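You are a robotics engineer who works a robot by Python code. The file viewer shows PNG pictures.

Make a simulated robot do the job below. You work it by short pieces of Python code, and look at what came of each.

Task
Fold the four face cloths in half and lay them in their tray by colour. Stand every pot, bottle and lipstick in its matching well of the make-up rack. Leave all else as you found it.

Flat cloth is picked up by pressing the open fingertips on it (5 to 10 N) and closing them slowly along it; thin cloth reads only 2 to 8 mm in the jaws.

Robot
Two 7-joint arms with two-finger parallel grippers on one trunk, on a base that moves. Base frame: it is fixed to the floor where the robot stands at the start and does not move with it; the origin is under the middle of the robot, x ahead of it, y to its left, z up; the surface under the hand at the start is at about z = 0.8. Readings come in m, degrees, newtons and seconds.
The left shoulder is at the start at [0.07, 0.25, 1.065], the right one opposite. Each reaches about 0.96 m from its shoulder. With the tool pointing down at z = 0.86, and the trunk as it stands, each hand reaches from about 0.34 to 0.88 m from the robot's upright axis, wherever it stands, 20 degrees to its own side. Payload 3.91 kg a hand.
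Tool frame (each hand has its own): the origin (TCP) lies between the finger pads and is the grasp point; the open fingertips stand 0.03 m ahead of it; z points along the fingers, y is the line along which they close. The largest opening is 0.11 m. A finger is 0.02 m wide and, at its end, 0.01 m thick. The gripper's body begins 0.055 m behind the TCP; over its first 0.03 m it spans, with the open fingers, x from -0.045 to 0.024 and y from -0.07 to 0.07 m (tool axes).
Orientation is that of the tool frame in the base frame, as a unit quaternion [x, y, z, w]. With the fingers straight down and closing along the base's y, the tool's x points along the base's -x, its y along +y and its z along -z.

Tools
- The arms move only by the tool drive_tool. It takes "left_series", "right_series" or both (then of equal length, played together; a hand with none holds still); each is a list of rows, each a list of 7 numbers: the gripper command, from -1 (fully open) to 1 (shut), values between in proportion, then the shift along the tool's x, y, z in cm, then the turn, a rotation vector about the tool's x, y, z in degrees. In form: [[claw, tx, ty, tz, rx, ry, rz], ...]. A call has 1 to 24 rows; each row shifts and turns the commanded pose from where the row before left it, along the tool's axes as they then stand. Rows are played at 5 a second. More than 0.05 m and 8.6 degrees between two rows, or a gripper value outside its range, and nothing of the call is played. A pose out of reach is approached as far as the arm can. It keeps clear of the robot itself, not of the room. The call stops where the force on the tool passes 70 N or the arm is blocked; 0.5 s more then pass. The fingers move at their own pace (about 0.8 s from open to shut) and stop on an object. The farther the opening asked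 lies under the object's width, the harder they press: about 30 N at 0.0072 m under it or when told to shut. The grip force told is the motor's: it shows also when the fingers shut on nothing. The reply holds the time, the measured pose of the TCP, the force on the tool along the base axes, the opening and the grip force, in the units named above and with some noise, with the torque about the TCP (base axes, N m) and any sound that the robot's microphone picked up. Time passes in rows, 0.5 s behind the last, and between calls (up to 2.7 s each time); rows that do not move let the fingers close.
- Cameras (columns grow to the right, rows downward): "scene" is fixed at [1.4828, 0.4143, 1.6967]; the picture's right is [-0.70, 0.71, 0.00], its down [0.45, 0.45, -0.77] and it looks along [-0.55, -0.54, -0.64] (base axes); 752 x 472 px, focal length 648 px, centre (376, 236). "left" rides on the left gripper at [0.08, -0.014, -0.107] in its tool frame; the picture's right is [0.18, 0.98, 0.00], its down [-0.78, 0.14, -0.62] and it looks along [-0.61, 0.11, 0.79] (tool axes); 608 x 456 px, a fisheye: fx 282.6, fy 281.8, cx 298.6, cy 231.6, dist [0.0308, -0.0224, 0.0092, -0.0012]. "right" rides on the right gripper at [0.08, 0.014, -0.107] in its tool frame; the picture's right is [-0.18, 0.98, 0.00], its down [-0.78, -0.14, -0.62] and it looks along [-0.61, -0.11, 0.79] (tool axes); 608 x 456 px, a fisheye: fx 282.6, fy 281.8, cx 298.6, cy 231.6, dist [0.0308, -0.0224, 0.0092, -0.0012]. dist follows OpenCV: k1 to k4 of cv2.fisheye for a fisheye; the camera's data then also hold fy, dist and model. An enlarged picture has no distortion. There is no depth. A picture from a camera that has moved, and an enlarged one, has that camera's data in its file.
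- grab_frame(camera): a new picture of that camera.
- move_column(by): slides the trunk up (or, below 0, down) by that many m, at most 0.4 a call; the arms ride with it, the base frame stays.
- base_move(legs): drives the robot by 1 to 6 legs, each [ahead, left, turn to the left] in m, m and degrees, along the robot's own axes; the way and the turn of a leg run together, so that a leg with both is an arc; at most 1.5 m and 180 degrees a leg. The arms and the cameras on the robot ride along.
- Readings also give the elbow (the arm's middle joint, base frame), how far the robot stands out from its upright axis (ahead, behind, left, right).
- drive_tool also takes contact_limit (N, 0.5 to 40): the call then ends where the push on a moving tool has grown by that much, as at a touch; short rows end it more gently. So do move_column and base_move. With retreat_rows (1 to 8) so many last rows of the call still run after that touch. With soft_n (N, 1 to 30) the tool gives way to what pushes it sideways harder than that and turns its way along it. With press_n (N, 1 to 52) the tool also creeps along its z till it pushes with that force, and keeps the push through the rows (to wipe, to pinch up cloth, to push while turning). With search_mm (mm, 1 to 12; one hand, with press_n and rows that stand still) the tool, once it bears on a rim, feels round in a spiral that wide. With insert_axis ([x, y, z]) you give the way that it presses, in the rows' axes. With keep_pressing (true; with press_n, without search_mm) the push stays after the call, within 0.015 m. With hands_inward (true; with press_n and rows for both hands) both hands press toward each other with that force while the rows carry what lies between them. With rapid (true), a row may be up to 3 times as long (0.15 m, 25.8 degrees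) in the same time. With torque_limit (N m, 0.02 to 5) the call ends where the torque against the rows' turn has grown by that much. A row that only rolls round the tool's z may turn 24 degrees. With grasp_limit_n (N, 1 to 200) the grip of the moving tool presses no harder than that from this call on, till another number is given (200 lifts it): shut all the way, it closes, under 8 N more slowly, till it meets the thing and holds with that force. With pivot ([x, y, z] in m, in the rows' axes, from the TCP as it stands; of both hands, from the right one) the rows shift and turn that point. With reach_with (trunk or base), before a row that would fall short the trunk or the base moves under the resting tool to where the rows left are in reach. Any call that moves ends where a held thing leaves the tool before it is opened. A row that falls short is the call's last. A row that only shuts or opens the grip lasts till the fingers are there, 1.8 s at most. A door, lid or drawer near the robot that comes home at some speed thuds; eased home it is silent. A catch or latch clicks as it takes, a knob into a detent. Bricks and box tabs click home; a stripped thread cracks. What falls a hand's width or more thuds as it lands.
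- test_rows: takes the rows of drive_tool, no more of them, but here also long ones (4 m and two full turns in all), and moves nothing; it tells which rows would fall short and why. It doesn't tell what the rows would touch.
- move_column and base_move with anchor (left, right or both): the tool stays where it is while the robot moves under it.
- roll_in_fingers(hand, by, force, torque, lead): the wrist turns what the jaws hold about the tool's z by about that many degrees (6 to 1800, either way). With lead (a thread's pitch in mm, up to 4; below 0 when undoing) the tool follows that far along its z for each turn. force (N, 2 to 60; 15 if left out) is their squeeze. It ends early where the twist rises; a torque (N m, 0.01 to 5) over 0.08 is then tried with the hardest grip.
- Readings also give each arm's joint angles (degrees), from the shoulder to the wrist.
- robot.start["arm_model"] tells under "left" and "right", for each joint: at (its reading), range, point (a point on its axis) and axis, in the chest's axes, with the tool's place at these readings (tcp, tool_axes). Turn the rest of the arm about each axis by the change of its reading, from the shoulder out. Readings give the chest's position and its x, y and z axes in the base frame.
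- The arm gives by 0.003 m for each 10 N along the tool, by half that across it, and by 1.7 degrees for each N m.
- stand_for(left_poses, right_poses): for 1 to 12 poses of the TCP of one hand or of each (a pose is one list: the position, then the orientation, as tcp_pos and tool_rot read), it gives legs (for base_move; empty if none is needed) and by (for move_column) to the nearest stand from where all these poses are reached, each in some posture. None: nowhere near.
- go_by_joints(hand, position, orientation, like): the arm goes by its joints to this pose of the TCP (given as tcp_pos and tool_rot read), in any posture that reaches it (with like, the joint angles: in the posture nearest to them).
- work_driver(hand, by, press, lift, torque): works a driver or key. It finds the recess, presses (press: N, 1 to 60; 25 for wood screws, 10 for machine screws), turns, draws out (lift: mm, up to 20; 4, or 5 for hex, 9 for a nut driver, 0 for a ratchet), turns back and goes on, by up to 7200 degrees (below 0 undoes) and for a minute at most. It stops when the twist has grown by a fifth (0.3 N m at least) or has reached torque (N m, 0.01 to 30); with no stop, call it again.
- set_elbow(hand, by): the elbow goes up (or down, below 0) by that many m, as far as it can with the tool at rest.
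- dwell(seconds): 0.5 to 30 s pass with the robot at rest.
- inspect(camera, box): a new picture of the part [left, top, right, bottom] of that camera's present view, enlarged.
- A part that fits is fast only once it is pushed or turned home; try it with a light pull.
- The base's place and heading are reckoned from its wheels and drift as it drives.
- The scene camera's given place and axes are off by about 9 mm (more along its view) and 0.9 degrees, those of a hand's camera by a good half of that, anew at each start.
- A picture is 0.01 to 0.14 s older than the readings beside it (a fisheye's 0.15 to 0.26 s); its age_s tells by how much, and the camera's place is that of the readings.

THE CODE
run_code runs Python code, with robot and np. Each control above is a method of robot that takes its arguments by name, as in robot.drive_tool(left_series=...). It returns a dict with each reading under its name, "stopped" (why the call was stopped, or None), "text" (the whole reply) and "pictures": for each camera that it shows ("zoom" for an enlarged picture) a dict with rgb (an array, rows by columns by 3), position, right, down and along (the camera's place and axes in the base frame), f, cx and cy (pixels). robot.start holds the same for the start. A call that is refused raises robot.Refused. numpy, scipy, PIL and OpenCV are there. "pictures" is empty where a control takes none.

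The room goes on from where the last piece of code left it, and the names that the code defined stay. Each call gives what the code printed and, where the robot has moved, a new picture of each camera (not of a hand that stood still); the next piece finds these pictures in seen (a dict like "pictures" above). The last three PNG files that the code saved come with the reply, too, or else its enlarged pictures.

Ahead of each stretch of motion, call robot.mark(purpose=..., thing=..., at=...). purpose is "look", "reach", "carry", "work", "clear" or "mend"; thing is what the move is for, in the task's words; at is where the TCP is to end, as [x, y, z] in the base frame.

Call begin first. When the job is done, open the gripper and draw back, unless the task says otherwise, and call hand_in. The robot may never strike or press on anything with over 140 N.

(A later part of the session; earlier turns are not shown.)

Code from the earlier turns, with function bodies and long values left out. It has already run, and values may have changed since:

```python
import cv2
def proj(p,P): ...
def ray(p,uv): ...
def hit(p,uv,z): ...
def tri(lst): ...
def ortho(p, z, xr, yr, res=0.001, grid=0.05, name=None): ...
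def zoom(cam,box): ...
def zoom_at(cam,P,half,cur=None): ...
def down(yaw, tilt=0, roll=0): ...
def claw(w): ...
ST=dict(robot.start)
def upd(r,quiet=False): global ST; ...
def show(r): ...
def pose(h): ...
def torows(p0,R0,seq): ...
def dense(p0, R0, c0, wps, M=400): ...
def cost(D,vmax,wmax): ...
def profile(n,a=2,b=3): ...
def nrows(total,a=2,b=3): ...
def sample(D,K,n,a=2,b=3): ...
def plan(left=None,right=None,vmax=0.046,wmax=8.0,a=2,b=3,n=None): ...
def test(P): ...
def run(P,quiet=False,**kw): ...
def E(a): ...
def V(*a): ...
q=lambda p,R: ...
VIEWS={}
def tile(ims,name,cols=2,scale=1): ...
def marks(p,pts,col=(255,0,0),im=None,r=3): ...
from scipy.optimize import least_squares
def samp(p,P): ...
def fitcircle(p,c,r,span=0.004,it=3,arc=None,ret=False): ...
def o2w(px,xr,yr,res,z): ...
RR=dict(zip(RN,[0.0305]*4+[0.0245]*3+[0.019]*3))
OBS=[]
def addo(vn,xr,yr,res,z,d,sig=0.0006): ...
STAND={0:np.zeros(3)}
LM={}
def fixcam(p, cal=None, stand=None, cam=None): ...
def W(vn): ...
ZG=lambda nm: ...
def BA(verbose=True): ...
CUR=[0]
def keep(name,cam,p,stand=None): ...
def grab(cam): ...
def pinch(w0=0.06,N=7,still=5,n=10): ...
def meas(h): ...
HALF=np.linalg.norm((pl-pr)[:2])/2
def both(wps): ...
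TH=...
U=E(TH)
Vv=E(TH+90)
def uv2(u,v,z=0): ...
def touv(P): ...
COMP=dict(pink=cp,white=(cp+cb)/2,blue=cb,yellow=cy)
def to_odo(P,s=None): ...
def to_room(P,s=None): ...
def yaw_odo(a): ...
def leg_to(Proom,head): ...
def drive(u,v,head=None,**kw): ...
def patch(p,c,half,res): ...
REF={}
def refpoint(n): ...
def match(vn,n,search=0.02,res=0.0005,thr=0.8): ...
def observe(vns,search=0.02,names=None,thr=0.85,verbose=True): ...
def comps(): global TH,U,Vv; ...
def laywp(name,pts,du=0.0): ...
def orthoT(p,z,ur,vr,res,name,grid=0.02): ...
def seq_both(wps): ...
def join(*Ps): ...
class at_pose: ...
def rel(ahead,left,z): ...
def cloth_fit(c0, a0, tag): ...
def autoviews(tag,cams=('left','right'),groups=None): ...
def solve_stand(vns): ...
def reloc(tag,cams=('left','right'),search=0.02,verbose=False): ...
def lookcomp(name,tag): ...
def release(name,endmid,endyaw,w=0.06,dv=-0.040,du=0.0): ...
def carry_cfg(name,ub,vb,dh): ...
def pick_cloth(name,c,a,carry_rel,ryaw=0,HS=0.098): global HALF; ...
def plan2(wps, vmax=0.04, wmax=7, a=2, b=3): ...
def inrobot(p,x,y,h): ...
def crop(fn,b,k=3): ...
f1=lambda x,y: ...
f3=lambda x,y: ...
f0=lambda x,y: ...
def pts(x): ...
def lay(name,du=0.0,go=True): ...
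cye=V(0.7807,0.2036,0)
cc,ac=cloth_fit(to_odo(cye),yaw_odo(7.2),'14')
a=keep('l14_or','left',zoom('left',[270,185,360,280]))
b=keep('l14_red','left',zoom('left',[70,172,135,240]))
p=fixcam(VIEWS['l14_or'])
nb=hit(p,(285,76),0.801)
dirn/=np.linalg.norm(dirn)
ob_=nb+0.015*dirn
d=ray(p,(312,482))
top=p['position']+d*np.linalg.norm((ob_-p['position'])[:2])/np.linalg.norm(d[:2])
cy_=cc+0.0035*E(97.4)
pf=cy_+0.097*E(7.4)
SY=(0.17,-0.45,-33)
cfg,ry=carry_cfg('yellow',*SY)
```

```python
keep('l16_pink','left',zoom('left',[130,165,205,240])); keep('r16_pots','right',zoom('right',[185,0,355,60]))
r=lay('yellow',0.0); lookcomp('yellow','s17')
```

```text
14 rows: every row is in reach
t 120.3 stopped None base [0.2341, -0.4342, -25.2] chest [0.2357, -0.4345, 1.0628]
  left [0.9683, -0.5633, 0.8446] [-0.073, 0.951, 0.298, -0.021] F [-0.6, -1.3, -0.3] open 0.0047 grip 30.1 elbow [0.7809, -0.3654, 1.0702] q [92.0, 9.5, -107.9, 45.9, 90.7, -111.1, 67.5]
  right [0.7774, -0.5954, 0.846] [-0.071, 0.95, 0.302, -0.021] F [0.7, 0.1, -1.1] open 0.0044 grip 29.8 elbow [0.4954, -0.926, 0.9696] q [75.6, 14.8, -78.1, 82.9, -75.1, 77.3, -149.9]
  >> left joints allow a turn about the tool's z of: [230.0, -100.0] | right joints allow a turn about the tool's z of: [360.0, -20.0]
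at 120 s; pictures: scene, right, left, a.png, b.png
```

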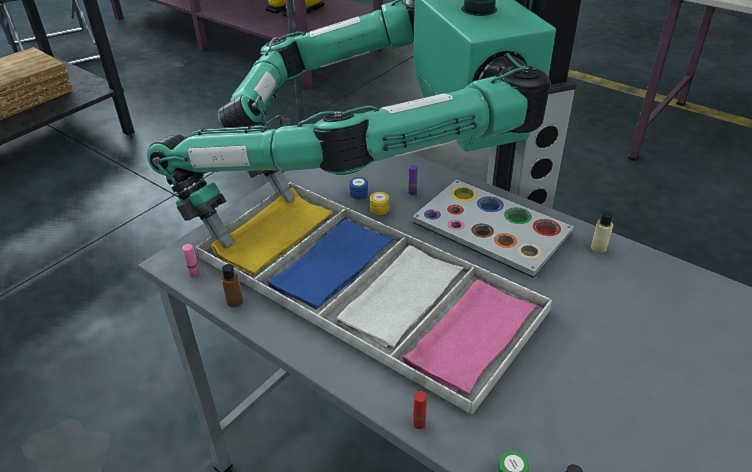

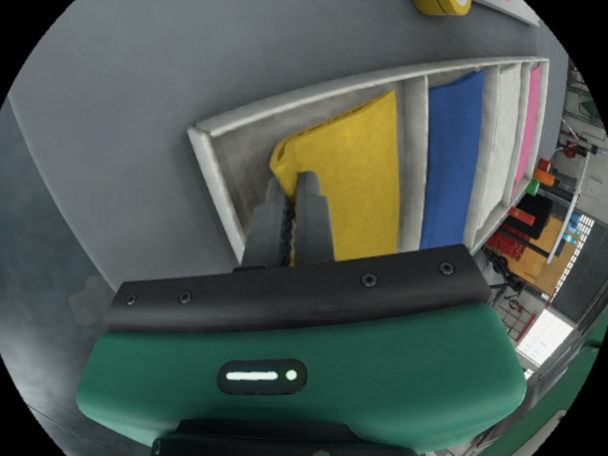

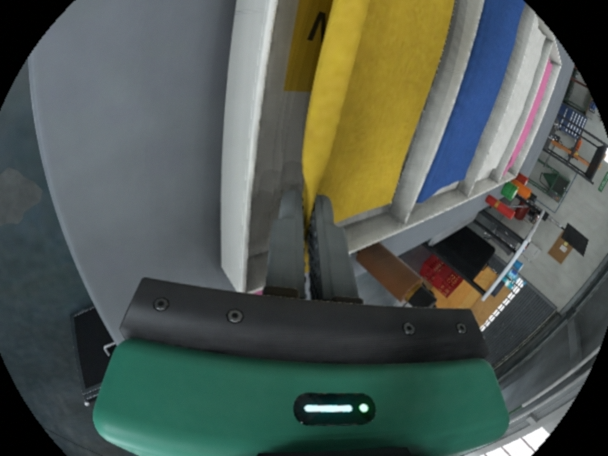

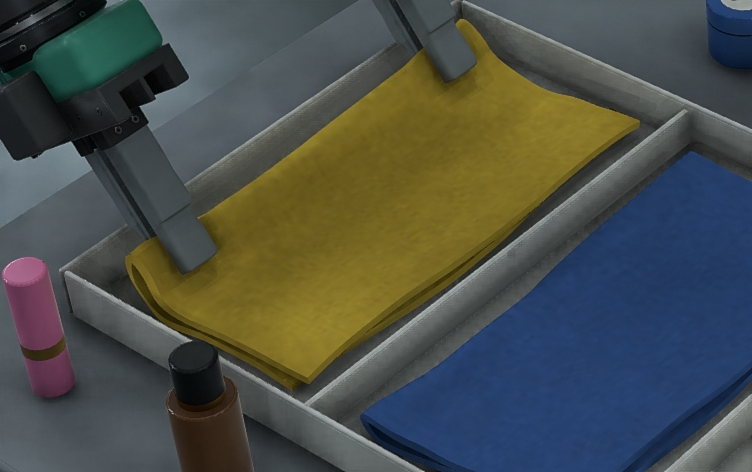

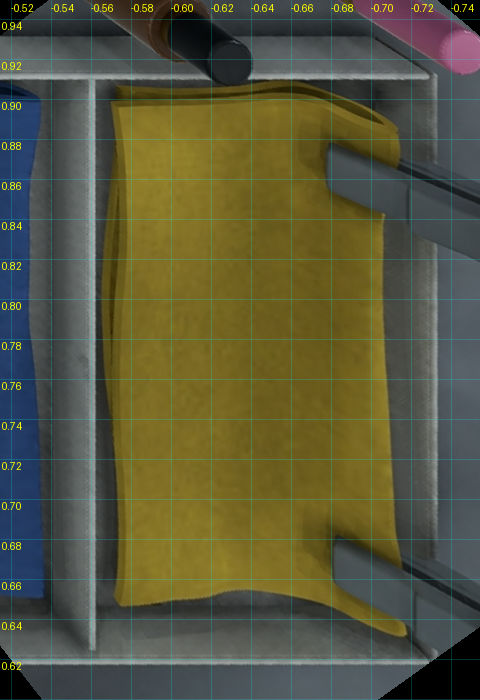

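```python
ZT=0.800
def sil(p,x,y,r,z0,z1,top=True,bottom=True,n=14):
    # silhouette samples of an upright cylinder: (kind, angle offset, height fraction)
    out=[]
    for sg in (-1,1):
        for f in np.linspace(0.12,0.88,n): out.append(('s',sg,f))
    if top:
        for a in np.linspace(-75,75,n): out.append(('t',a,1))
    if bottom:
        for a in np.linspace(-75,75,n): out.append(('b',a,0))
    return out
def silpts(p,S,x,y,r,z0,z1,bev=0.0006):
    d=V(x,y)-p['position'][:2]; D=np.linalg.norm(d); az=np.arctan2(d[1],d[0]); tang=np.pi/2+np.arcsin(min(r/D,0.99)); P=[];T=[]
    for k,a,f in S:
        if k=='s': an=az+a*tang; P.append([x+r*np.cos(an),y+r*np.sin(an),z0+f*(z1-z0)]); T.append([0,0,1])
        else:
            an=az+np.radians(a)*(1 if k=='t' else min(1,(np.pi-tang)/(np.pi/2)))+(0 if k=='t' else np.pi); rr=r-bev*0.7
            P.append([x+rr*np.cos(an),y+rr*np.sin(an),z1-bev*0.3 if k=='t' else z0+bev*0.3]); T.append([-np.sin(an),np.cos(an),0])
    return np.array(P),np.array(T,float)
def parts(kind,x):
    # x: cx, cy, r, h
    if kind=='bottle': return [(x[2],ZT,ZT+x[3]-0.020,False,True),(0.0098,ZT+x[3]-0.014,ZT+x[3],True,False)]
    return [(x[2],ZT,ZT+x[3],True,True)]
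def fitcyl(ps,kind,x0,fixr=False,span=0.004,draw=None,it=4):
    x=np.array(x0,float)
    for k in range(it):
        data=[]
        for p in ps:
            im=p['rgb'].astype(np.float32)
            for pi,(r,z0,z1,tp,bt) in enumerate(parts(kind,x)):
                S=sil(p,x[0],x[1],r,z0,z1,tp,bt); P,T=silpts(p,S,x[0],x[1],r,z0,z1)
                uv=proj(p,P); t=proj(p,P+1e-4*T)-uv; t/=np.linalg.norm(t,axis=1)[:,None]; nn=np.stack([-t[:,1],t[:,0]],1)
                dd=V(x[0],x[1],z1)-p['position']; side=np.cross(dd,[0,0,1]); side/=np.linalg.norm(side); c=V(x[0],x[1],(z0+z1)/2)
                sc=np.linalg.norm(proj(p,c+1e-3*side)-proj(p,c))*1000; L=max(span*sc,2.5); ts=np.linspace(-L,L,41)
                Q=(uv[:,None]+ts[None,:,None]*nn[:,None]).astype(np.float32)
                I=cv2.remap(im,Q[...,0],Q[...,1],cv2.INTER_LINEAR,borderValue=(np.nan,)*3); ok=~np.isnan(I).any((1,2)); I=np.nan_to_num(I)
                I=cv2.GaussianBlur(I,(5,1),1.0); ch=I-I.mean(2,keepdims=True)*0.6
                g=np.linalg.norm(np.gradient(ch,axis=1),axis=2); g[:,:1]=0; g[:,-1:]=0; j=g.argmax(1)
                e=uv+ts[j][:,None]*nn; data.append((p,pi,S,e,nn,ok,sc))
        def res(y):
            out=[]
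            for p,pi,S,e,nn,ok,sc in data:
                r,z0,z1,_,_=parts(kind,y)[pi]; P,_=silpts(p,S,y[0],y[1],r,z0,z1)
                out.append((np.sum((proj(p,P)-e)*nn,1)/sc*1000)[ok])
            out.append((y[2:]-np.array(x0[2:]))*(1e5 if fixr else 10))
            return np.concatenate(out)
        f=least_squares(res,x,loss='cauchy',f_scale=0.3,x_scale=0.001); x=f.x; span=max(span*0.55,0.0012)
    good=float(np.mean(np.abs(f.fun)<0.5))
    if draw is not None:
        for p in ps:
            im=p['rgb'].copy(); allp=[]
            for r,z0,z1,tp,bt in parts(kind,x):
                P,_=silpts(p,sil(p,x[0],x[1],r,z0,z1,tp,bt),x[0],x[1],r,z0,z1); allp.append(P); im=marks(p,P,(0,255,0),im,1)
            uv=proj(p,np.concatenate(allp)); c=(uv.min(0)+uv.max(0))/2; h=(uv.max(0)-uv.min(0)).max()*0.62
            M=np.array([[150/h,0,150-c[0]*150/h],[0,150/h,150-c[1]*150/h]]); draw.append(cv2.warpAffine(im,M,(300,300),flags=cv2.INTER_CUBIC))
    return x,good
def guess(vn,uv,z): return hit(W(vn),uv,z)[:2]
G={'pinkl':('lip',guess('s_pinklip',(349,137),0.872),['s_pinklip','l16_pink','l11_far']),
   'brown':('bottle',guess('s_brown',(1093-752,97),0.89),['s_brown','l11_far','l5_far']),
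   'redl':('lip',guess('s_redlip',(380,600-472),0.872),['s_redlip','l8_red','l3_far']),
   'blue':('pot',guess('s_pots',(1045-752,606-472),0.834),['s_pots','r11_pots','r5_things']),
   'yellow':('pot',guess('s_pots',(1211-752,724-472),0.834),['s_pots','r11_pots','r5_things']),
   'purplel':('lip',guess('s_purple',(378,1080-944),0.872),['s_purple','r5_things','r0_things']),
   'cream':('bottle',guess('s_cream',(1170-752,1042-944),0.89),['s_cream','r2_rack','r1_rack']),
   'green':('pot',guess('l3_far',(290,311),0.834),['l3_far','l8_far']),
   'orange':('bottle',to_room(ob_,STAND[6])[:2]-V(0.003,0.006),['l3_far','l8_far']),
   'red':('pot',guess('l3_far',(505,326),0.834),['l3_far','l8_far'])}
DIM={'lip':[0.010,0.072],'bottle':[0.015,0.09],'pot':[0.021,0.034]}
IT={}; dr=[]
for n,(k,xy,vns) in G.items():
    x,good=fitcyl([W(v) for v in vns],k,list(xy)+DIM[k],draw=dr,span=0.005,it=5); IT[n]=dict(kind=k,x=x)
    print(n,np.round(x,4),round(good,2),np.round(touv(V(x[0],x[1],0))[:2],4),'well',np.round(touv(LM['w_'+n])[:2],4))
tile(dr,'a.png',6,0.85)
```

```text
pinkl [ 1.0467 -0.5451  0.0103  0.0731] 0.85 [ 0.9639 -0.681 ] well [ 0.5339 -0.3226]
brown [ 1.0362 -0.4202  0.0158  0.0909] 0.45 [ 0.9702 -0.5557] well [ 0.5172 -0.2665]
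redl [0.9944 0.0222 0.0105 0.0721] 0.79 [ 0.9883 -0.1117] well [ 0.4873 -0.3525]
blue [ 0.6201 -0.5019  0.0216  0.0347] 0.76 [ 0.547  -0.5808] well [ 0.4247 -0.2994]
yellow [ 0.6297 -0.4243  0.0217  0.0348] 0.73 [ 0.5669 -0.5051] well [ 0.4231 -0.3691]
purplel [ 0.529  -0.4135  0.0103  0.0721] 0.66 [ 0.4685 -0.4809] well [ 0.5324 -0.3845]
cream [0.4092 0.0065 0.016  0.0906] 0.67 [ 0.4063 -0.0486] well [ 0.5197 -0.1549]
green [0.9665 0.1812 0.0215 0.0341] 0.65 [0.9821 0.0496] well [ 0.4263 -0.2295]
orange [0.9464 0.2657 0.0118 0.0916] 0.44 [0.9736 0.136 ] well [ 0.5185 -0.2106]
red [0.933  0.324  0.0206 0.0358] 0.63 [0.9681 0.1956] well [ 0.4279 -0.1597]
at 120 s; pictures: a.png
```

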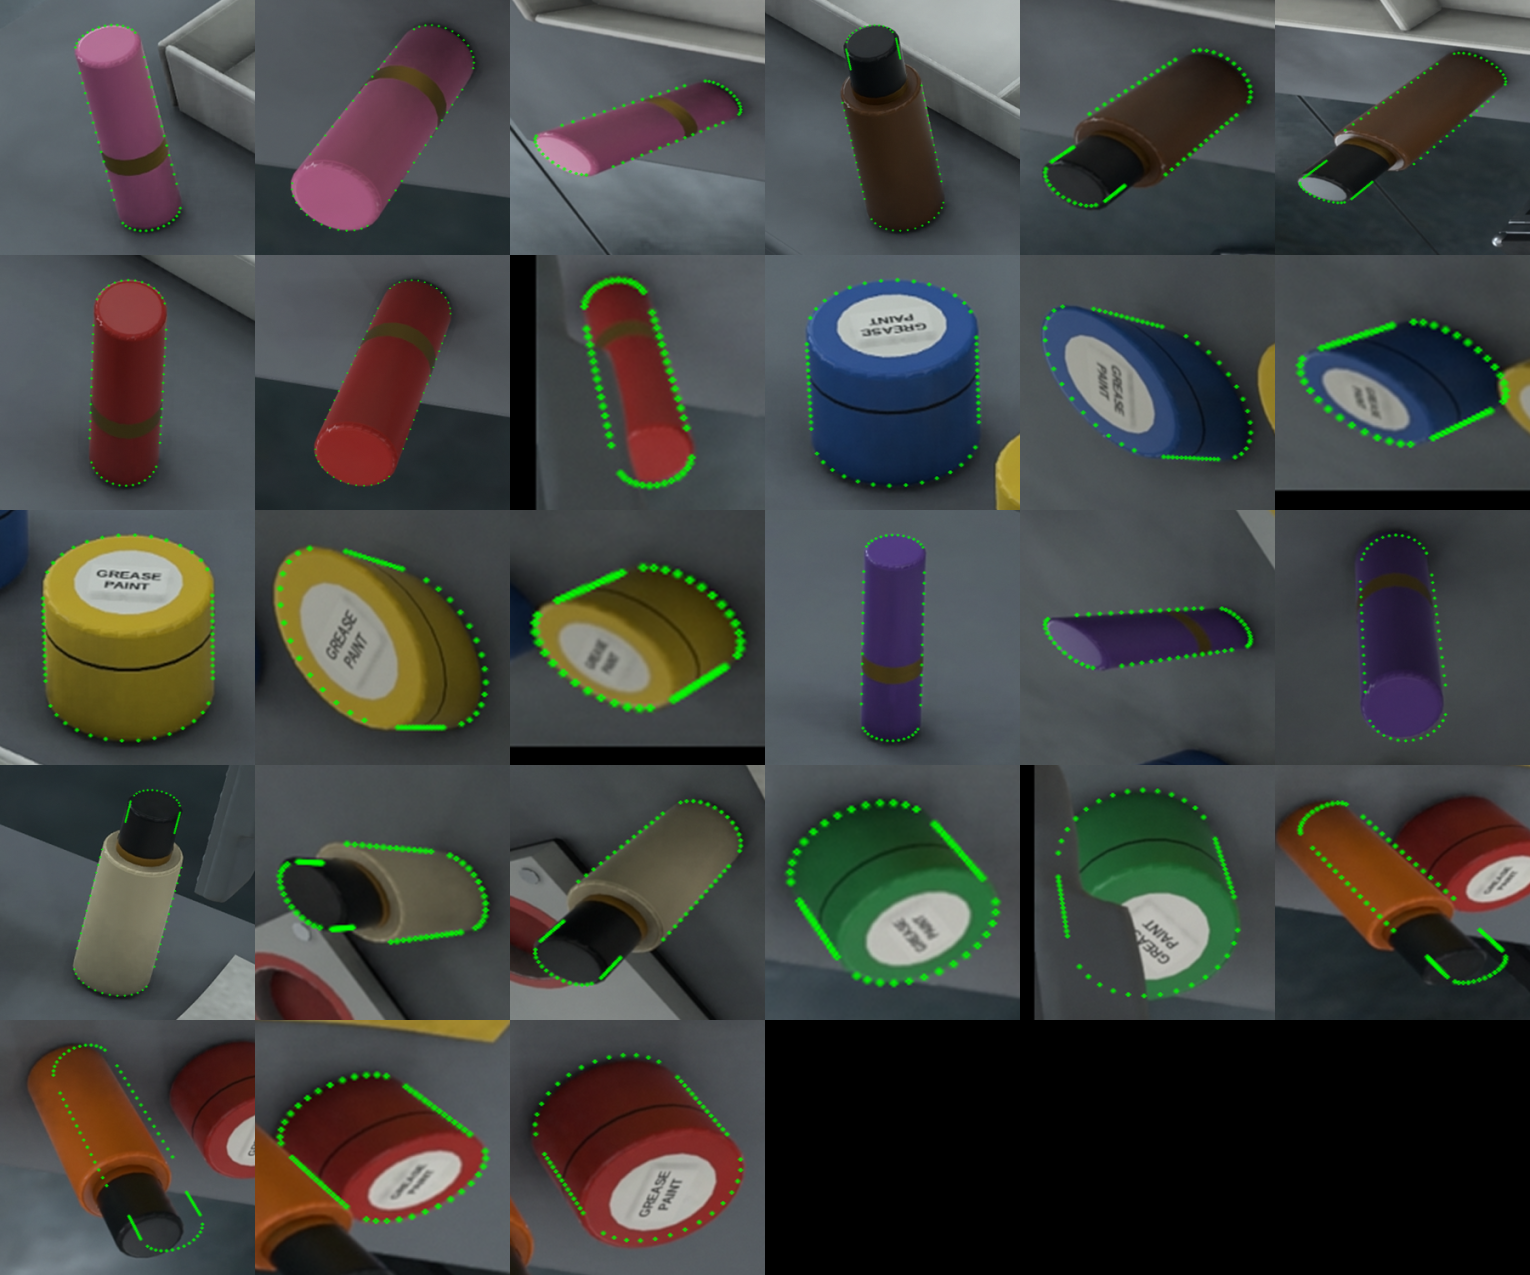

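```python
DIM={'lip':[0.0103,0.072],'bottle':[0.016,0.0905],'pot':[0.0216,0.0345]}
IT['orange']['x'][:2]=uv2(0.974,0.129)[:2]
for n in ('red','redl','yellow','cream','pinkl'):
    c,r,g=fitcircle(W('r5_rack2' if n=='cream' else 'r5_rack' if n in('redl','pinkl') else 'l0_rack'),LM['w_'+n],RR[n]-0.0068,0.002); print(n,'inner radius',round(r,4),g)
def relpose(stand,u,v,z,yaw):
    # the pose, for a base at stand=(u,v,heading), moved to where the base is now
    d=V(u-stand[0],v-stand[1],0); a,l=d@E(stand[2]),d@E(stand[2]+90)
    return rel(a,l,z),down(ST['robot x, y, heading'][2]+yaw-stand[2])
def uvof(n): return touv(V(*IT[n]['x'][:2],0))[:2]
def uvw(n): return touv(LM['w_'+n])[:2]
def tst(stand,hand,pts,other):
    oh='left' if hand=='right' else 'right'; hd=ST['robot x, y, heading'][2]
    seq=[(pose(hand)[0]+V(0,0,0.13),down(hd),1)]+[relpose(stand,*p)+(1,) for p in pts]
    so=[(pose(oh)[0]+V(0,0,0.13),down(hd),1),(rel(*other),down(hd),1)]; so+= [so[-1]]*(len(seq)+1-len(so)); seq=[seq[0]]+seq
    r=robot.test_rows(**{hand+'_series':torows(*pose(hand),seq),oh+'_series':torows(*pose(oh),so)}); print(hand,stand,r['text'])
SL=(0.06,-0.05,-40)
for n,zg in (('redl',0.875),('green',0.851),('orange',0.875),('red',0.851)):
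    print(n); tst(SL,'left',[(*uvof(n),0.96,-10),(*uvof(n),zg,-10),(*uvof(n),0.98,-10),(*uvw(n),0.98,-50),(*uvw(n),zg,-50)],(0.42,-0.40,1.0))
SM=(0.02,-0.27,-5)
tst(SM,'right',[(*uvw('pinkl'),0.98,0),(*uvw('pinkl'),0.875,0),(*uvof('purplel'),0.875,0),(*uvof('blue'),0.85,0),(*uvw('yellow'),0.97,0),(*uvw('yellow'),0.85,0),(*uvw('blue'),0.85,0)],(0.5,0.25,0.98))
tst(SM,'left',[(*uvw('brown'),0.98,0),(*uvw('brown'),0.875,0),(*uvof('cream'),0.96,0),(*uvof('cream'),0.875,0),(*uvw('cream'),0.875,0)],(0.5,-0.25,0.98))
tst((0.185,-0.45,-5),'right',[(*uvof('pinkl'),0.96,0),(*uvof('pinkl'),0.875,0)],(0.55,0.15,0.98))
```

```text
red inner radius 0.0231 0.8444444444444444
redl inner radius 0.0116 1.0
yellow inner radius 0.0232 0.8777777777777778
cream inner radius 0.0173 0.9888888888888889
pinkl inner radius 0.0117 0.9666666666666667
redl
left (0.06, -0.05, -40) every row is in reach
green
left (0.06, -0.05, -40) every row is in reach
orange
left (0.06, -0.05, -40) every row is in reach
red
left (0.06, -0.05, -40) every row is in reach
right (0.02, -0.27, -5) every row is in reach
left (0.02, -0.27, -5) every row is in reach
right (0.185, -0.45, -5) left hand would fall short: row 2, 3 (row 2: the arm would meet the other arm; short by 0.048 m and 0.0 degrees; another posture of the arm reaches the last pose; with reach_with the robot looks for a place from which the rows are in reach)
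at 120 s; pictures: scene
```

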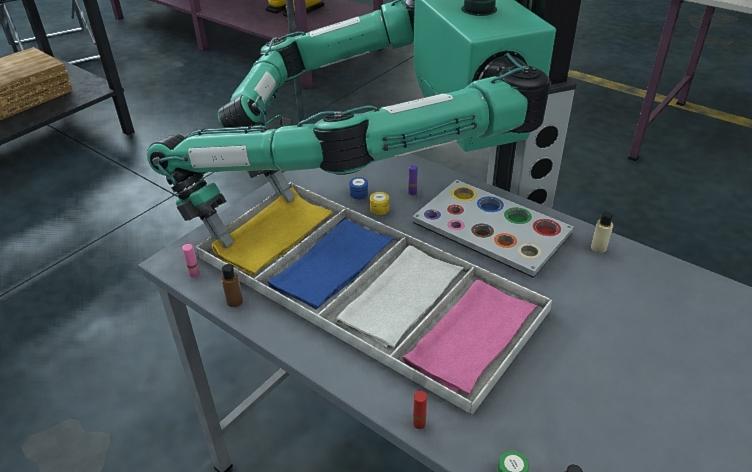

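```python
NAME=dict(pinkl='pink lipstick',brown='brown bottle',redl='red lipstick',blue='blue pot',yellow='yellow pot',purplel='purple lipstick',cream='cream bottle',green='green pot',orange='orange bottle',red='red pot')
def at(n,z): return to_odo(V(*IT[n]['x'][:2],z))
def well(n,z): return to_odo(V(*LM['w_'+n][:2],z))
def T(u,v,z): return to_odo(uv2(u,v,z))
def Y(a): return down(yaw_odo(TH+a))
def head(): return ST['robot x, y, heading'][2]
OPEN={'lip':0.040,'bottle':0.052,'pot':0.062}; ZGR={'lip':0.875,'bottle':0.875,'pot':0.8505}
co=claw(0.022); dv=-0.040
wp=laywp('yellow',[(dv,0.821,35,claw(0.012)),(dv,0.822,35,co),(dv-0.003,0.827,35,co)]); P1=seq_both(wp); B=both(wp[-1:])
B2=both(laywp('yellow',[(dv-0.015,0.846,33,co),(dv-0.02,0.885,24,None)]))
with at_pose(left=B['left'][0],right=B['right'][0]):
    P2=plan(left=B2['left']+[(T(0.90,-0.655,0.955),None,None),(at('brown',0.95),Y(0),claw(0.052))],
            right=B2['right']+[(T(0.69,-0.78,0.955),down(yaw_odo(TH-8),0,5),None),(rel(0.79,-0.16,0.96),down(head()+5),claw(0.04))],vmax=0.042,wmax=7,a=3,b=3)
P=join(P1,P2); t=test(P); assert 'every row' in t['text']
robot.mark(purpose='clear',thing='yellow face cloth',at=list(B2['left'][-1][0]))
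n1=8
r=run({k:v for k,v in P.items()})
lookcomp('yellow','s18')
```

```text
17 rows: every row is in reach
t 124.2 stopped None base [0.2341, -0.4342, -25.2] chest [0.2361, -0.4341, 1.0632]
  left [1.0416, -0.4197, 0.9505] [-0.075, 0.997, 0.002, 0.0] F [-0.6, 0.8, 0.2] open 0.0512 grip 0.0 elbow [0.7871, -0.145, 1.1165] q [99.7, 41.0, -94.8, 66.3, 95.9, -94.3, 59.2]
  right [0.8787, -0.9139, 0.9613] [0.176, 0.984, 0.0, 0.0] F [-0.9, 0.2, -0.3] open 0.0387 grip 0.0 elbow [0.5052, -0.927, 1.1069] q [96.5, 14.4, -87.7, 45.1, -88.4, 97.0, -154.2]
  >> left joints allow a turn about the tool's z of: [230.0, -110.0] | right joints allow a turn about the tool's z of: [320.0, -10.0]
at 124 s; pictures: scene, right, left, a.png, b.png
```

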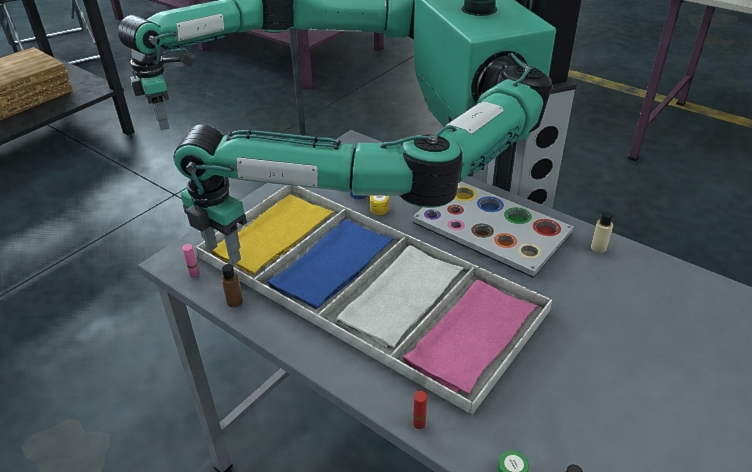

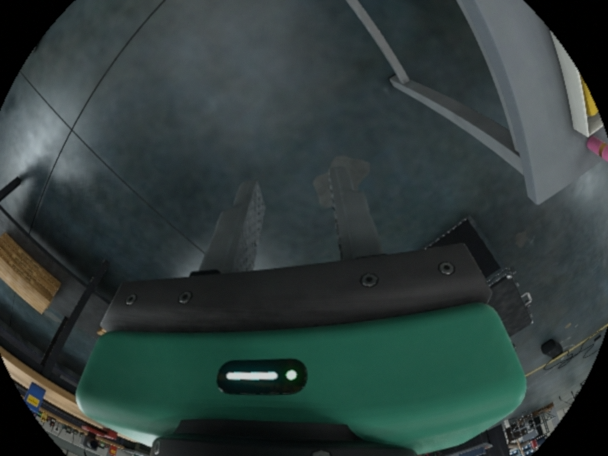

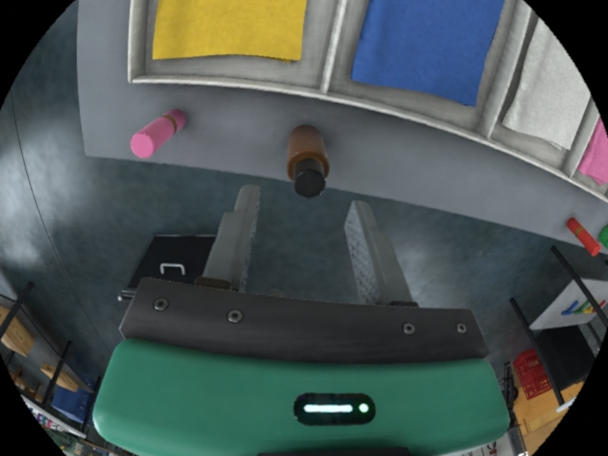

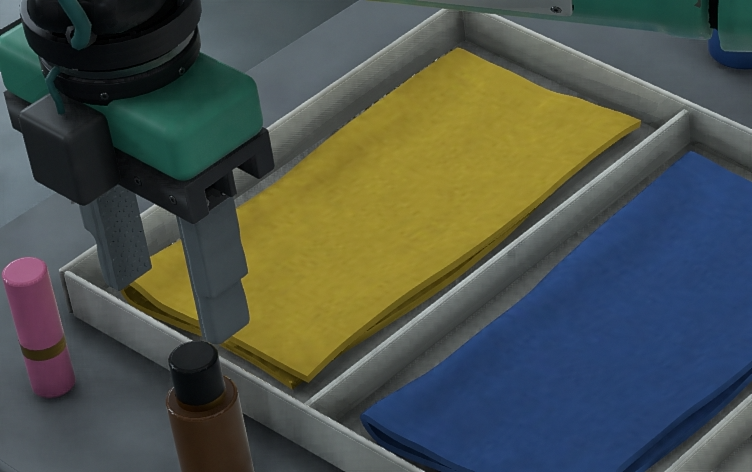

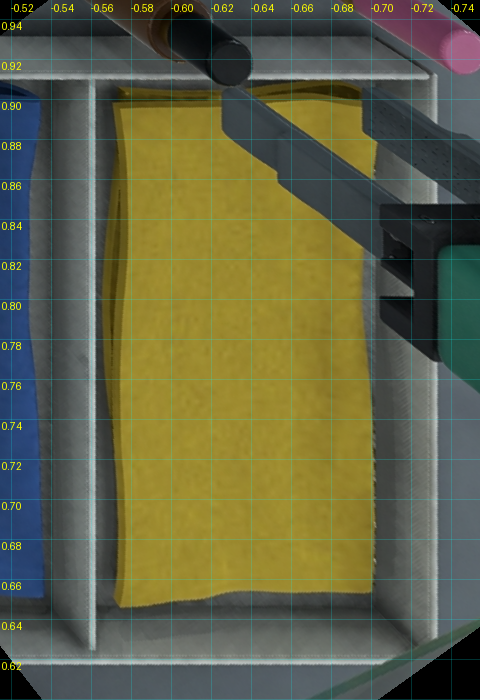

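```python
def parts(kind,x):
    if kind=='bottle': return [(x[2],ZT,ZT+x[3]-0.022,False,True),(0.0106,ZT+x[3]-0.014,ZT+x[3],True,False)]
    return [(x[2],ZT,ZT+x[3],True,True)]
def zoomon(cam,pts,pad=8,tag=None):
    p=fixcam(grab(cam)); uv=proj(p,np.array(pts)); b=np.r_[np.maximum(uv.min(0)-pad,0),np.minimum(uv.max(0)+pad,[608,456] if cam!='scene' else [752,472])]
    return keep(tag or '%s_%d'%(cam[0],len(VIEWS)),cam,zoom(cam,b))
def locate(hand,n,xy=None,dr=None,fixr=True,span=0.005):
    k=IT[n]['kind']; r,h=DIM[k]; c=at(n,0) if xy is None else V(xy[0],xy[1],0)
    p=fixcam(zoomon(hand,[c+V(a,b,z) for a in (-r,r) for b in (-r,r) for z in (ZT,ZT+h)]))
    x,good=fitcyl([p],k,[c[0],c[1],r,h],fixr=fixr,span=span,draw=dr,it=5)
    print(n,'at',np.round(x,4),'shift mm',np.round((x[:2]-c[:2])*1000,1),'good',round(good,2)); return x,good
dr=[]; x,g=locate('left','brown',dr=dr); x2,g=locate('left','brown',dr=dr,fixr=False); x3,g=locate('left','pinkl',dr=dr); tile(dr,'a.png',3,1.6)
```

```text
brown at [ 1.042  -0.4157  0.016   0.0905] shift mm [0.3 1.6] good 0.94
code42:14: RuntimeWarning: invalid value encountered in arcsin
  d=V(x,y)-p['position'][:2]; D=np.linalg.norm(d); az=np.arctan2(d[1],d[0]); tang=np.pi/2+np.arcsin(min(r/D,0.99)); P=[];T=[]
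brown at [ 1.0419 -0.4157  0.0159  0.0907] shift mm [0.1 1.5] good 0.93
pinkl at [ 1.0543 -0.5414  0.0103  0.072 ] shift mm [-0.   0.6] good 0.97
at 124 s; pictures: a.png
```

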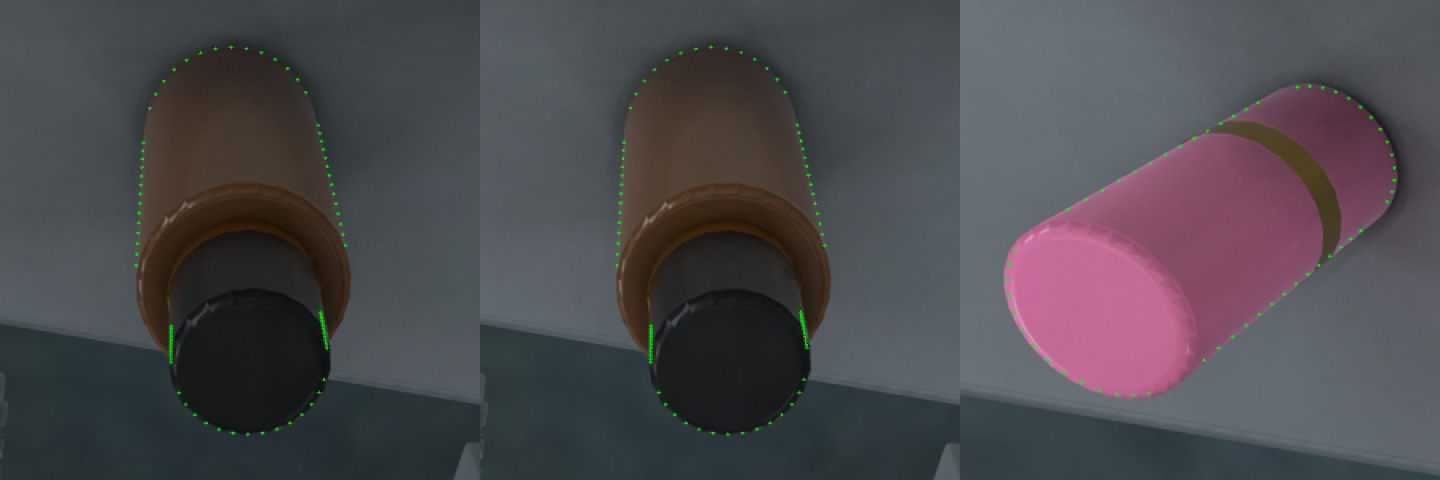

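```python
HELD={}
def level(hand):
    R=pose(hand)[1]; x=-R.apply([1,0,0]); return down(np.degrees(np.arctan2(x[1],x[0])))
def grasp(**hn):
    W_={}
    for hand,(n,x) in hn.items():
        z=ZGR[IT[n]['kind']]; p=pose(hand)[0]; zm=max(min(p[2]-0.01,ZT+DIM[IT[n]['kind']][1]+0.032),z+0.01)
        W_[hand]=[(V(x[0],x[1],zm),level(hand),claw(OPEN[IT[n]['kind']])),(V(x[0],x[1],z),None,None)]
    robot.mark(purpose='reach',thing=' and '.join(NAME[n] for n,x in hn.values()),at=list(W_[hand][-1][0]))
    P=plan(**W_,vmax=0.028,a=1,b=3)
    for k in P: P[k]+= [[P[k][-1][0],0,0,0,0,0,0],[1,0,0,0,0,0,0]]
    r=run(P,grasp_limit_n=20); dr=[]
    for hand,(n,x) in hn.items():
        y,g=locate(hand,n,x,dr=dr,span=0.003); p,R=pose(hand)
        HELD[hand]=dict(n=n,bot=R.inv().apply(V(y[0],y[1],ZT)-p),ax=R.inv().apply([0,0,1]),good=g); print(hand,'bottom in the tool frame',np.round(HELD[hand]['bot']*1000,1),'axis',np.round(HELD[hand]['ax'],4))
    tile(dr,'a.png',3,1.6); return r
r=grasp(left=('brown',x))
```

```text
t 126.7 stopped None base [0.2341, -0.4342, -25.2] chest [0.2351, -0.4343, 1.0636]
  left [1.0419, -0.4163, 0.8753] [-0.075, 0.997, 0.0, 0.0] F [0.5, -0.5, 0.6] open 0.0307 grip 17.6 elbow [0.7898, -0.1417, 1.0838] q [93.8, 42.2, -96.2, 68.1, 93.9, -87.5, 59.5]
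  right [0.8786, -0.9137, 0.9613] [0.176, 0.984, 0.0, 0.0] F [0.5, 0.4, 0.5] open 0.0387 grip 0.1 elbow [0.5052, -0.927, 1.1069] q [96.5, 14.4, -87.7, 45.2, -88.5, 96.9, -154.1]
  >> left joints allow a turn about the tool's z of: [230.0, -110.0]
brown at [ 1.0408 -0.4164  0.016   0.0905] shift mm [-1.2 -0.8] good 0.69
left bottom in the tool frame [ 1.1  0.  75.3] axis [ 0.  0. -1.]
at 127 s; pictures: scene, left, a.png
```

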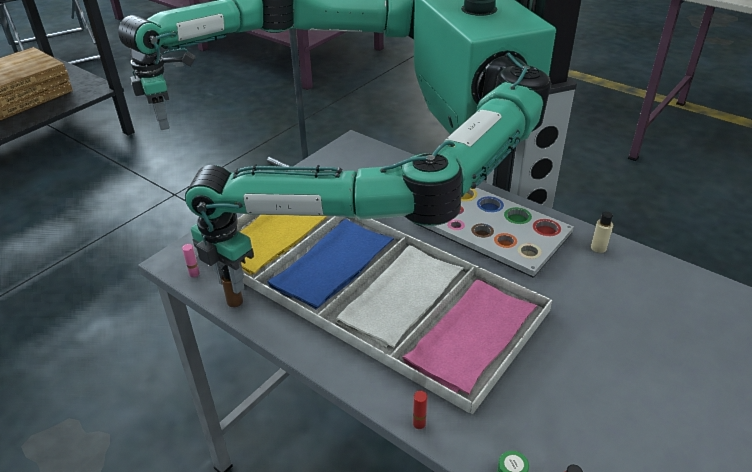

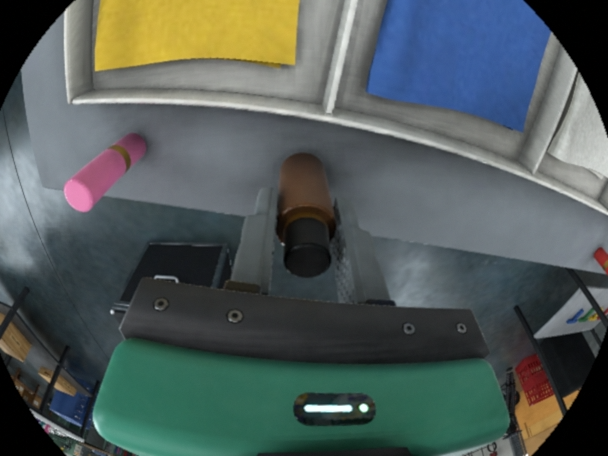

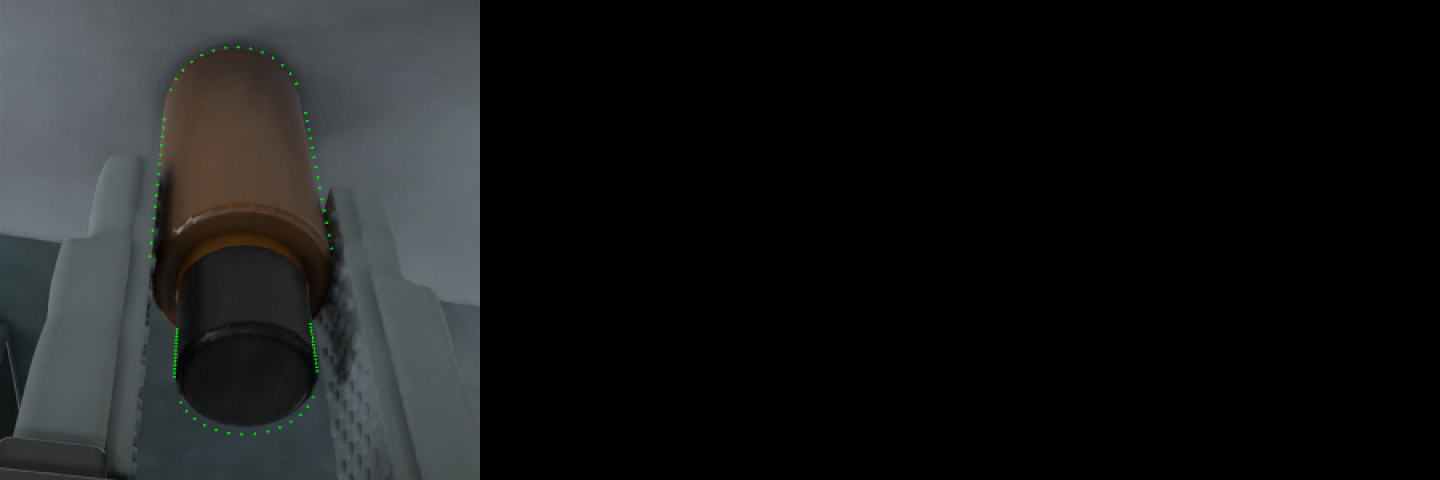

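```python
p,R=pose('left'); em=rel(0.51,0.09,0.985)
P=plan(left=[(p+V(0,0,0.045),R,None),(p+0.15*(em-p)*V(1,1,0)+V(0,0,0.095),None,None),(em,down(head()+5),None)],a=2,b=3); t=test(P); assert 'every row' in t['text']
robot.mark(purpose='carry',thing='brown bottle',at=list(em))
r=run(P); assert not r['stopped']
robot.mark(purpose='reach',thing='pink lipstick',at=list(at('pinkl',0.875)))
r=drive(0.188,-0.448,TH-4.5)
print(touv(to_room(pose('right')[0])),uvof('pinkl'))
```

```text
12 rows: every row is in reach
t 129.7 stopped None base [0.2341, -0.4342, -25.2] chest [0.2347, -0.4347, 1.0632]
  left [0.7336, -0.5712, 0.9856] [0.174, 0.985, -0.001, -0.003] F [0.3, -0.5, -0.4] open 0.0307 grip 17.5 elbow [0.7904, -0.203, 1.1495] q [104.1, 32.3, -89.2, 109.0, 104.0, -93.8, 82.4]
  right [0.8784, -0.914, 0.9612] [0.176, 0.984, 0.0, 0.0] F [-0.4, -0.6, 0.4] open 0.0387 grip 0.0 elbow [0.5052, -0.927, 1.1069] q [96.5, 14.4, -87.7, 45.1, -88.5, 96.9, -154.2]
  >> left joints allow a turn about the tool's z of: [250.0, -90.0]
leg [1.7000e-02 9.0000e-03 2.9378e+01] aim [ 0.2522 -0.4288  0.    ]
t 132.1 stopped None base [0.2463, -0.4294, 4.1] chest [0.2525, -0.4268, 1.0632]
  left [0.7533, -0.3, 0.9864] [-0.081, 0.997, -0.001, -0.002] F [-0.3, -0.4, -1.5] open 0.0307 grip 17.9 elbow [0.6278, 0.0456, 1.1485] q [104.1, 32.3, -89.2, 109.0, 104.0, -93.8, 82.4]
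  right [1.0473, -0.5298, 0.9619] [-0.081, 0.997, -0.001, 0.001] F [-0.4, 0.3, 0.3] open 0.0387 grip 0.1 elbow [0.7328, -0.7241, 1.1098] q [96.5, 14.4, -87.7, 45.0, -88.5, 96.9, -154.2]
[ 0.95875629 -0.66784913  0.9619    ] [ 0.96388587 -0.68095947]
at 132 s; pictures: scene, right, left
```

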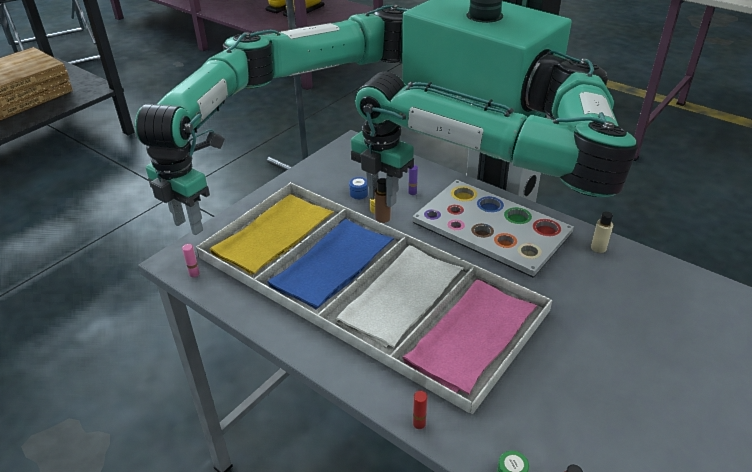

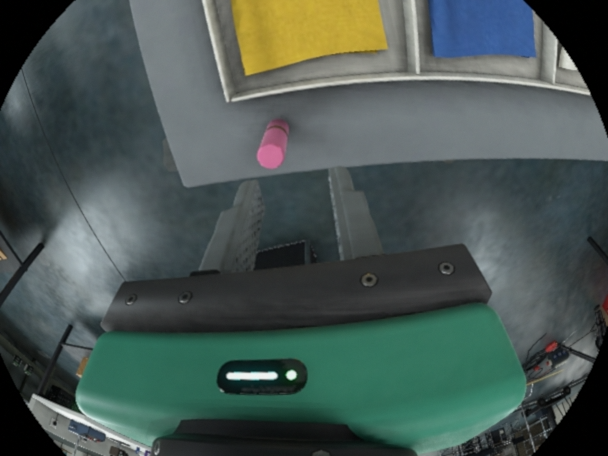

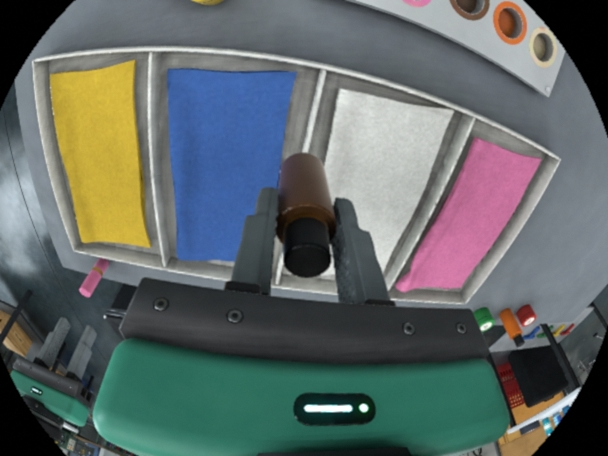

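```python
for n in [k for k in REF if k[0]=='L']: REF.pop(n)
RG={'ra':['w_red','w_green','w_cream','w_orange','w_brown'],'rb':['w_blue','w_yellow','w_pinkl','w_purplel','w_redl']}
vns=[keep('l20_rack','left',zoom('left',[380,0,575,100])) and 'l20_rack']; observe(vns,0.015)
g=hit(fixcam(grab('right')),(270,156),0.872); print(g,at('pinkl',0))
dr=[]; x,gd=locate('right','pinkl',g,dr=dr); x2,gd=locate('right','pinkl',g,dr=dr,fixr=False); tile(dr,'a.png',3,1.6)
test(plan(right=[(V(x[0],x[1],0.905),level('right'),None),(V(x[0],x[1],0.875),None,None)]))
# add as a landmark pair for the stand
s0=STAND[CUR[0]].copy(); ob=[o for o in OBS if o[0] in vns]
f=least_squares(lambda s:np.concatenate([(proj(fixcam(VIEWS[v],stand=s),LM[n])-uv)/sg for v,n,uv,sg in ob]+[(to_room(V(x[0],x[1],0),s)[:2]-IT['pinkl']['x'][:2])/0.0003]),s0,loss='soft_l1',x_scale=0.001); STAND[CUR[0]]=f.x; print(f.x,np.round(f.fun,1))
```

```text
l20_rack [('w_cream', [2.7, -3.4], 0.94), ('w_orange', [2.2, -3.5], 0.99), ('w_brown', [1.8, -3.3], 0.99), ('w_pinkl', [1.3, -3.6], 0.97), ('w_redl', [1.0, -3.2], 0.99)]
[ 1.05365752 -0.55135981  0.872     ] [ 1.05434902 -0.54198626  0.        ]
pinkl at [ 1.0539 -0.5508  0.0103  0.072 ] shift mm [0.3 0.6] good 0.76
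pinkl at [ 1.0539 -0.5508  0.0104  0.0731] shift mm [0.3 0.6] good 0.97
5 rows: every row is in reach
[-0.00235017  0.0127626  -0.00721088] [-0.5  0.3 -0.4  0.3 -0.6 -0.  -0.5 -0.2 -0.4 -0.3  2.8 -1.4]
at 132 s; pictures: scene, a.png
```

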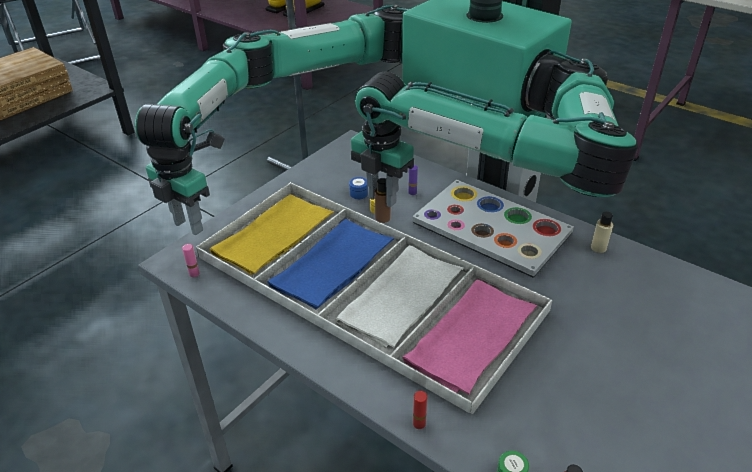

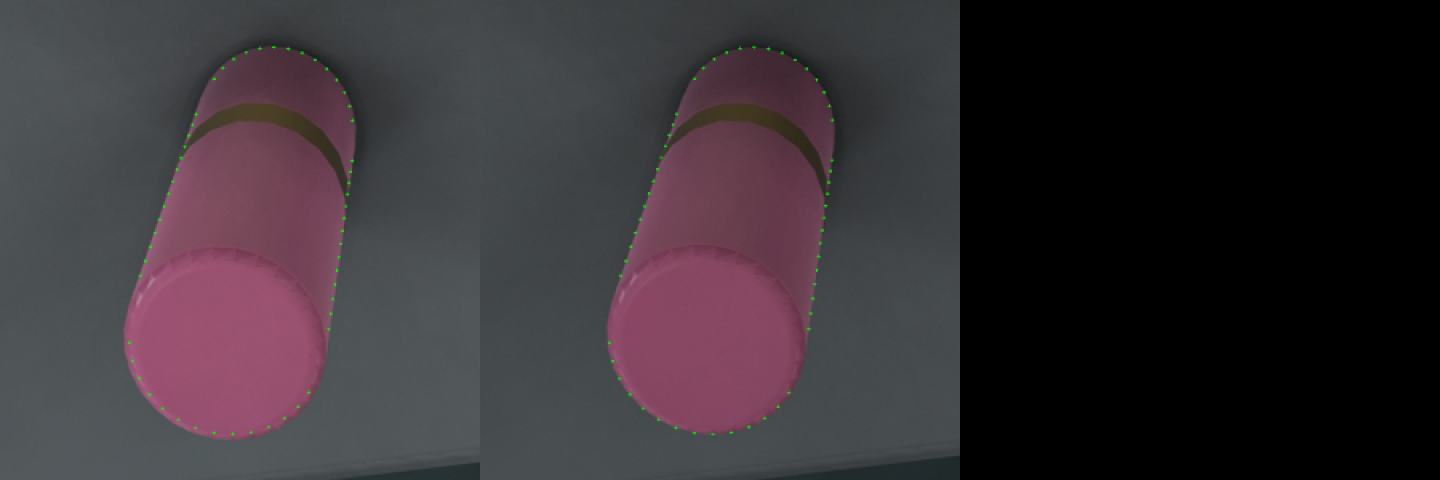

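```python
r=grasp(right=('pinkl',x))
```

```text
t 135.3 stopped None base [0.2463, -0.4294, 4.1] chest [0.2525, -0.4269, 1.0631]
  left [0.7534, -0.3002, 0.9863] [-0.079, 0.997, -0.001, -0.002] F [-0.2, 0.5, -0.8] open 0.0307 grip 18.1 elbow [0.6278, 0.0456, 1.1485] q [104.1, 32.4, -89.2, 109.0, 104.0, -93.8, 82.4]
  right [1.0534, -0.5508, 0.8739] [-0.08, 0.997, 0.0, -0.001] F [0.1, 0.1, -0.1] open 0.0199 grip 17.5 elbow [0.7321, -0.7415, 1.0638] q [90.1, 16.6, -89.3, 46.3, -90.6, 90.6, -155.5]
  >> right joints allow a turn about the tool's z of: [330.0, -10.0]
pinkl at [ 1.0552 -0.552   0.0103  0.072 ] shift mm [ 1.3 -1.3] good 0.67
right bottom in the tool frame [-1.7 -1.5 73.9] axis [ 2.e-03  2.e-04 -1.e+00]
at 135 s; pictures: scene, right, a.png
```

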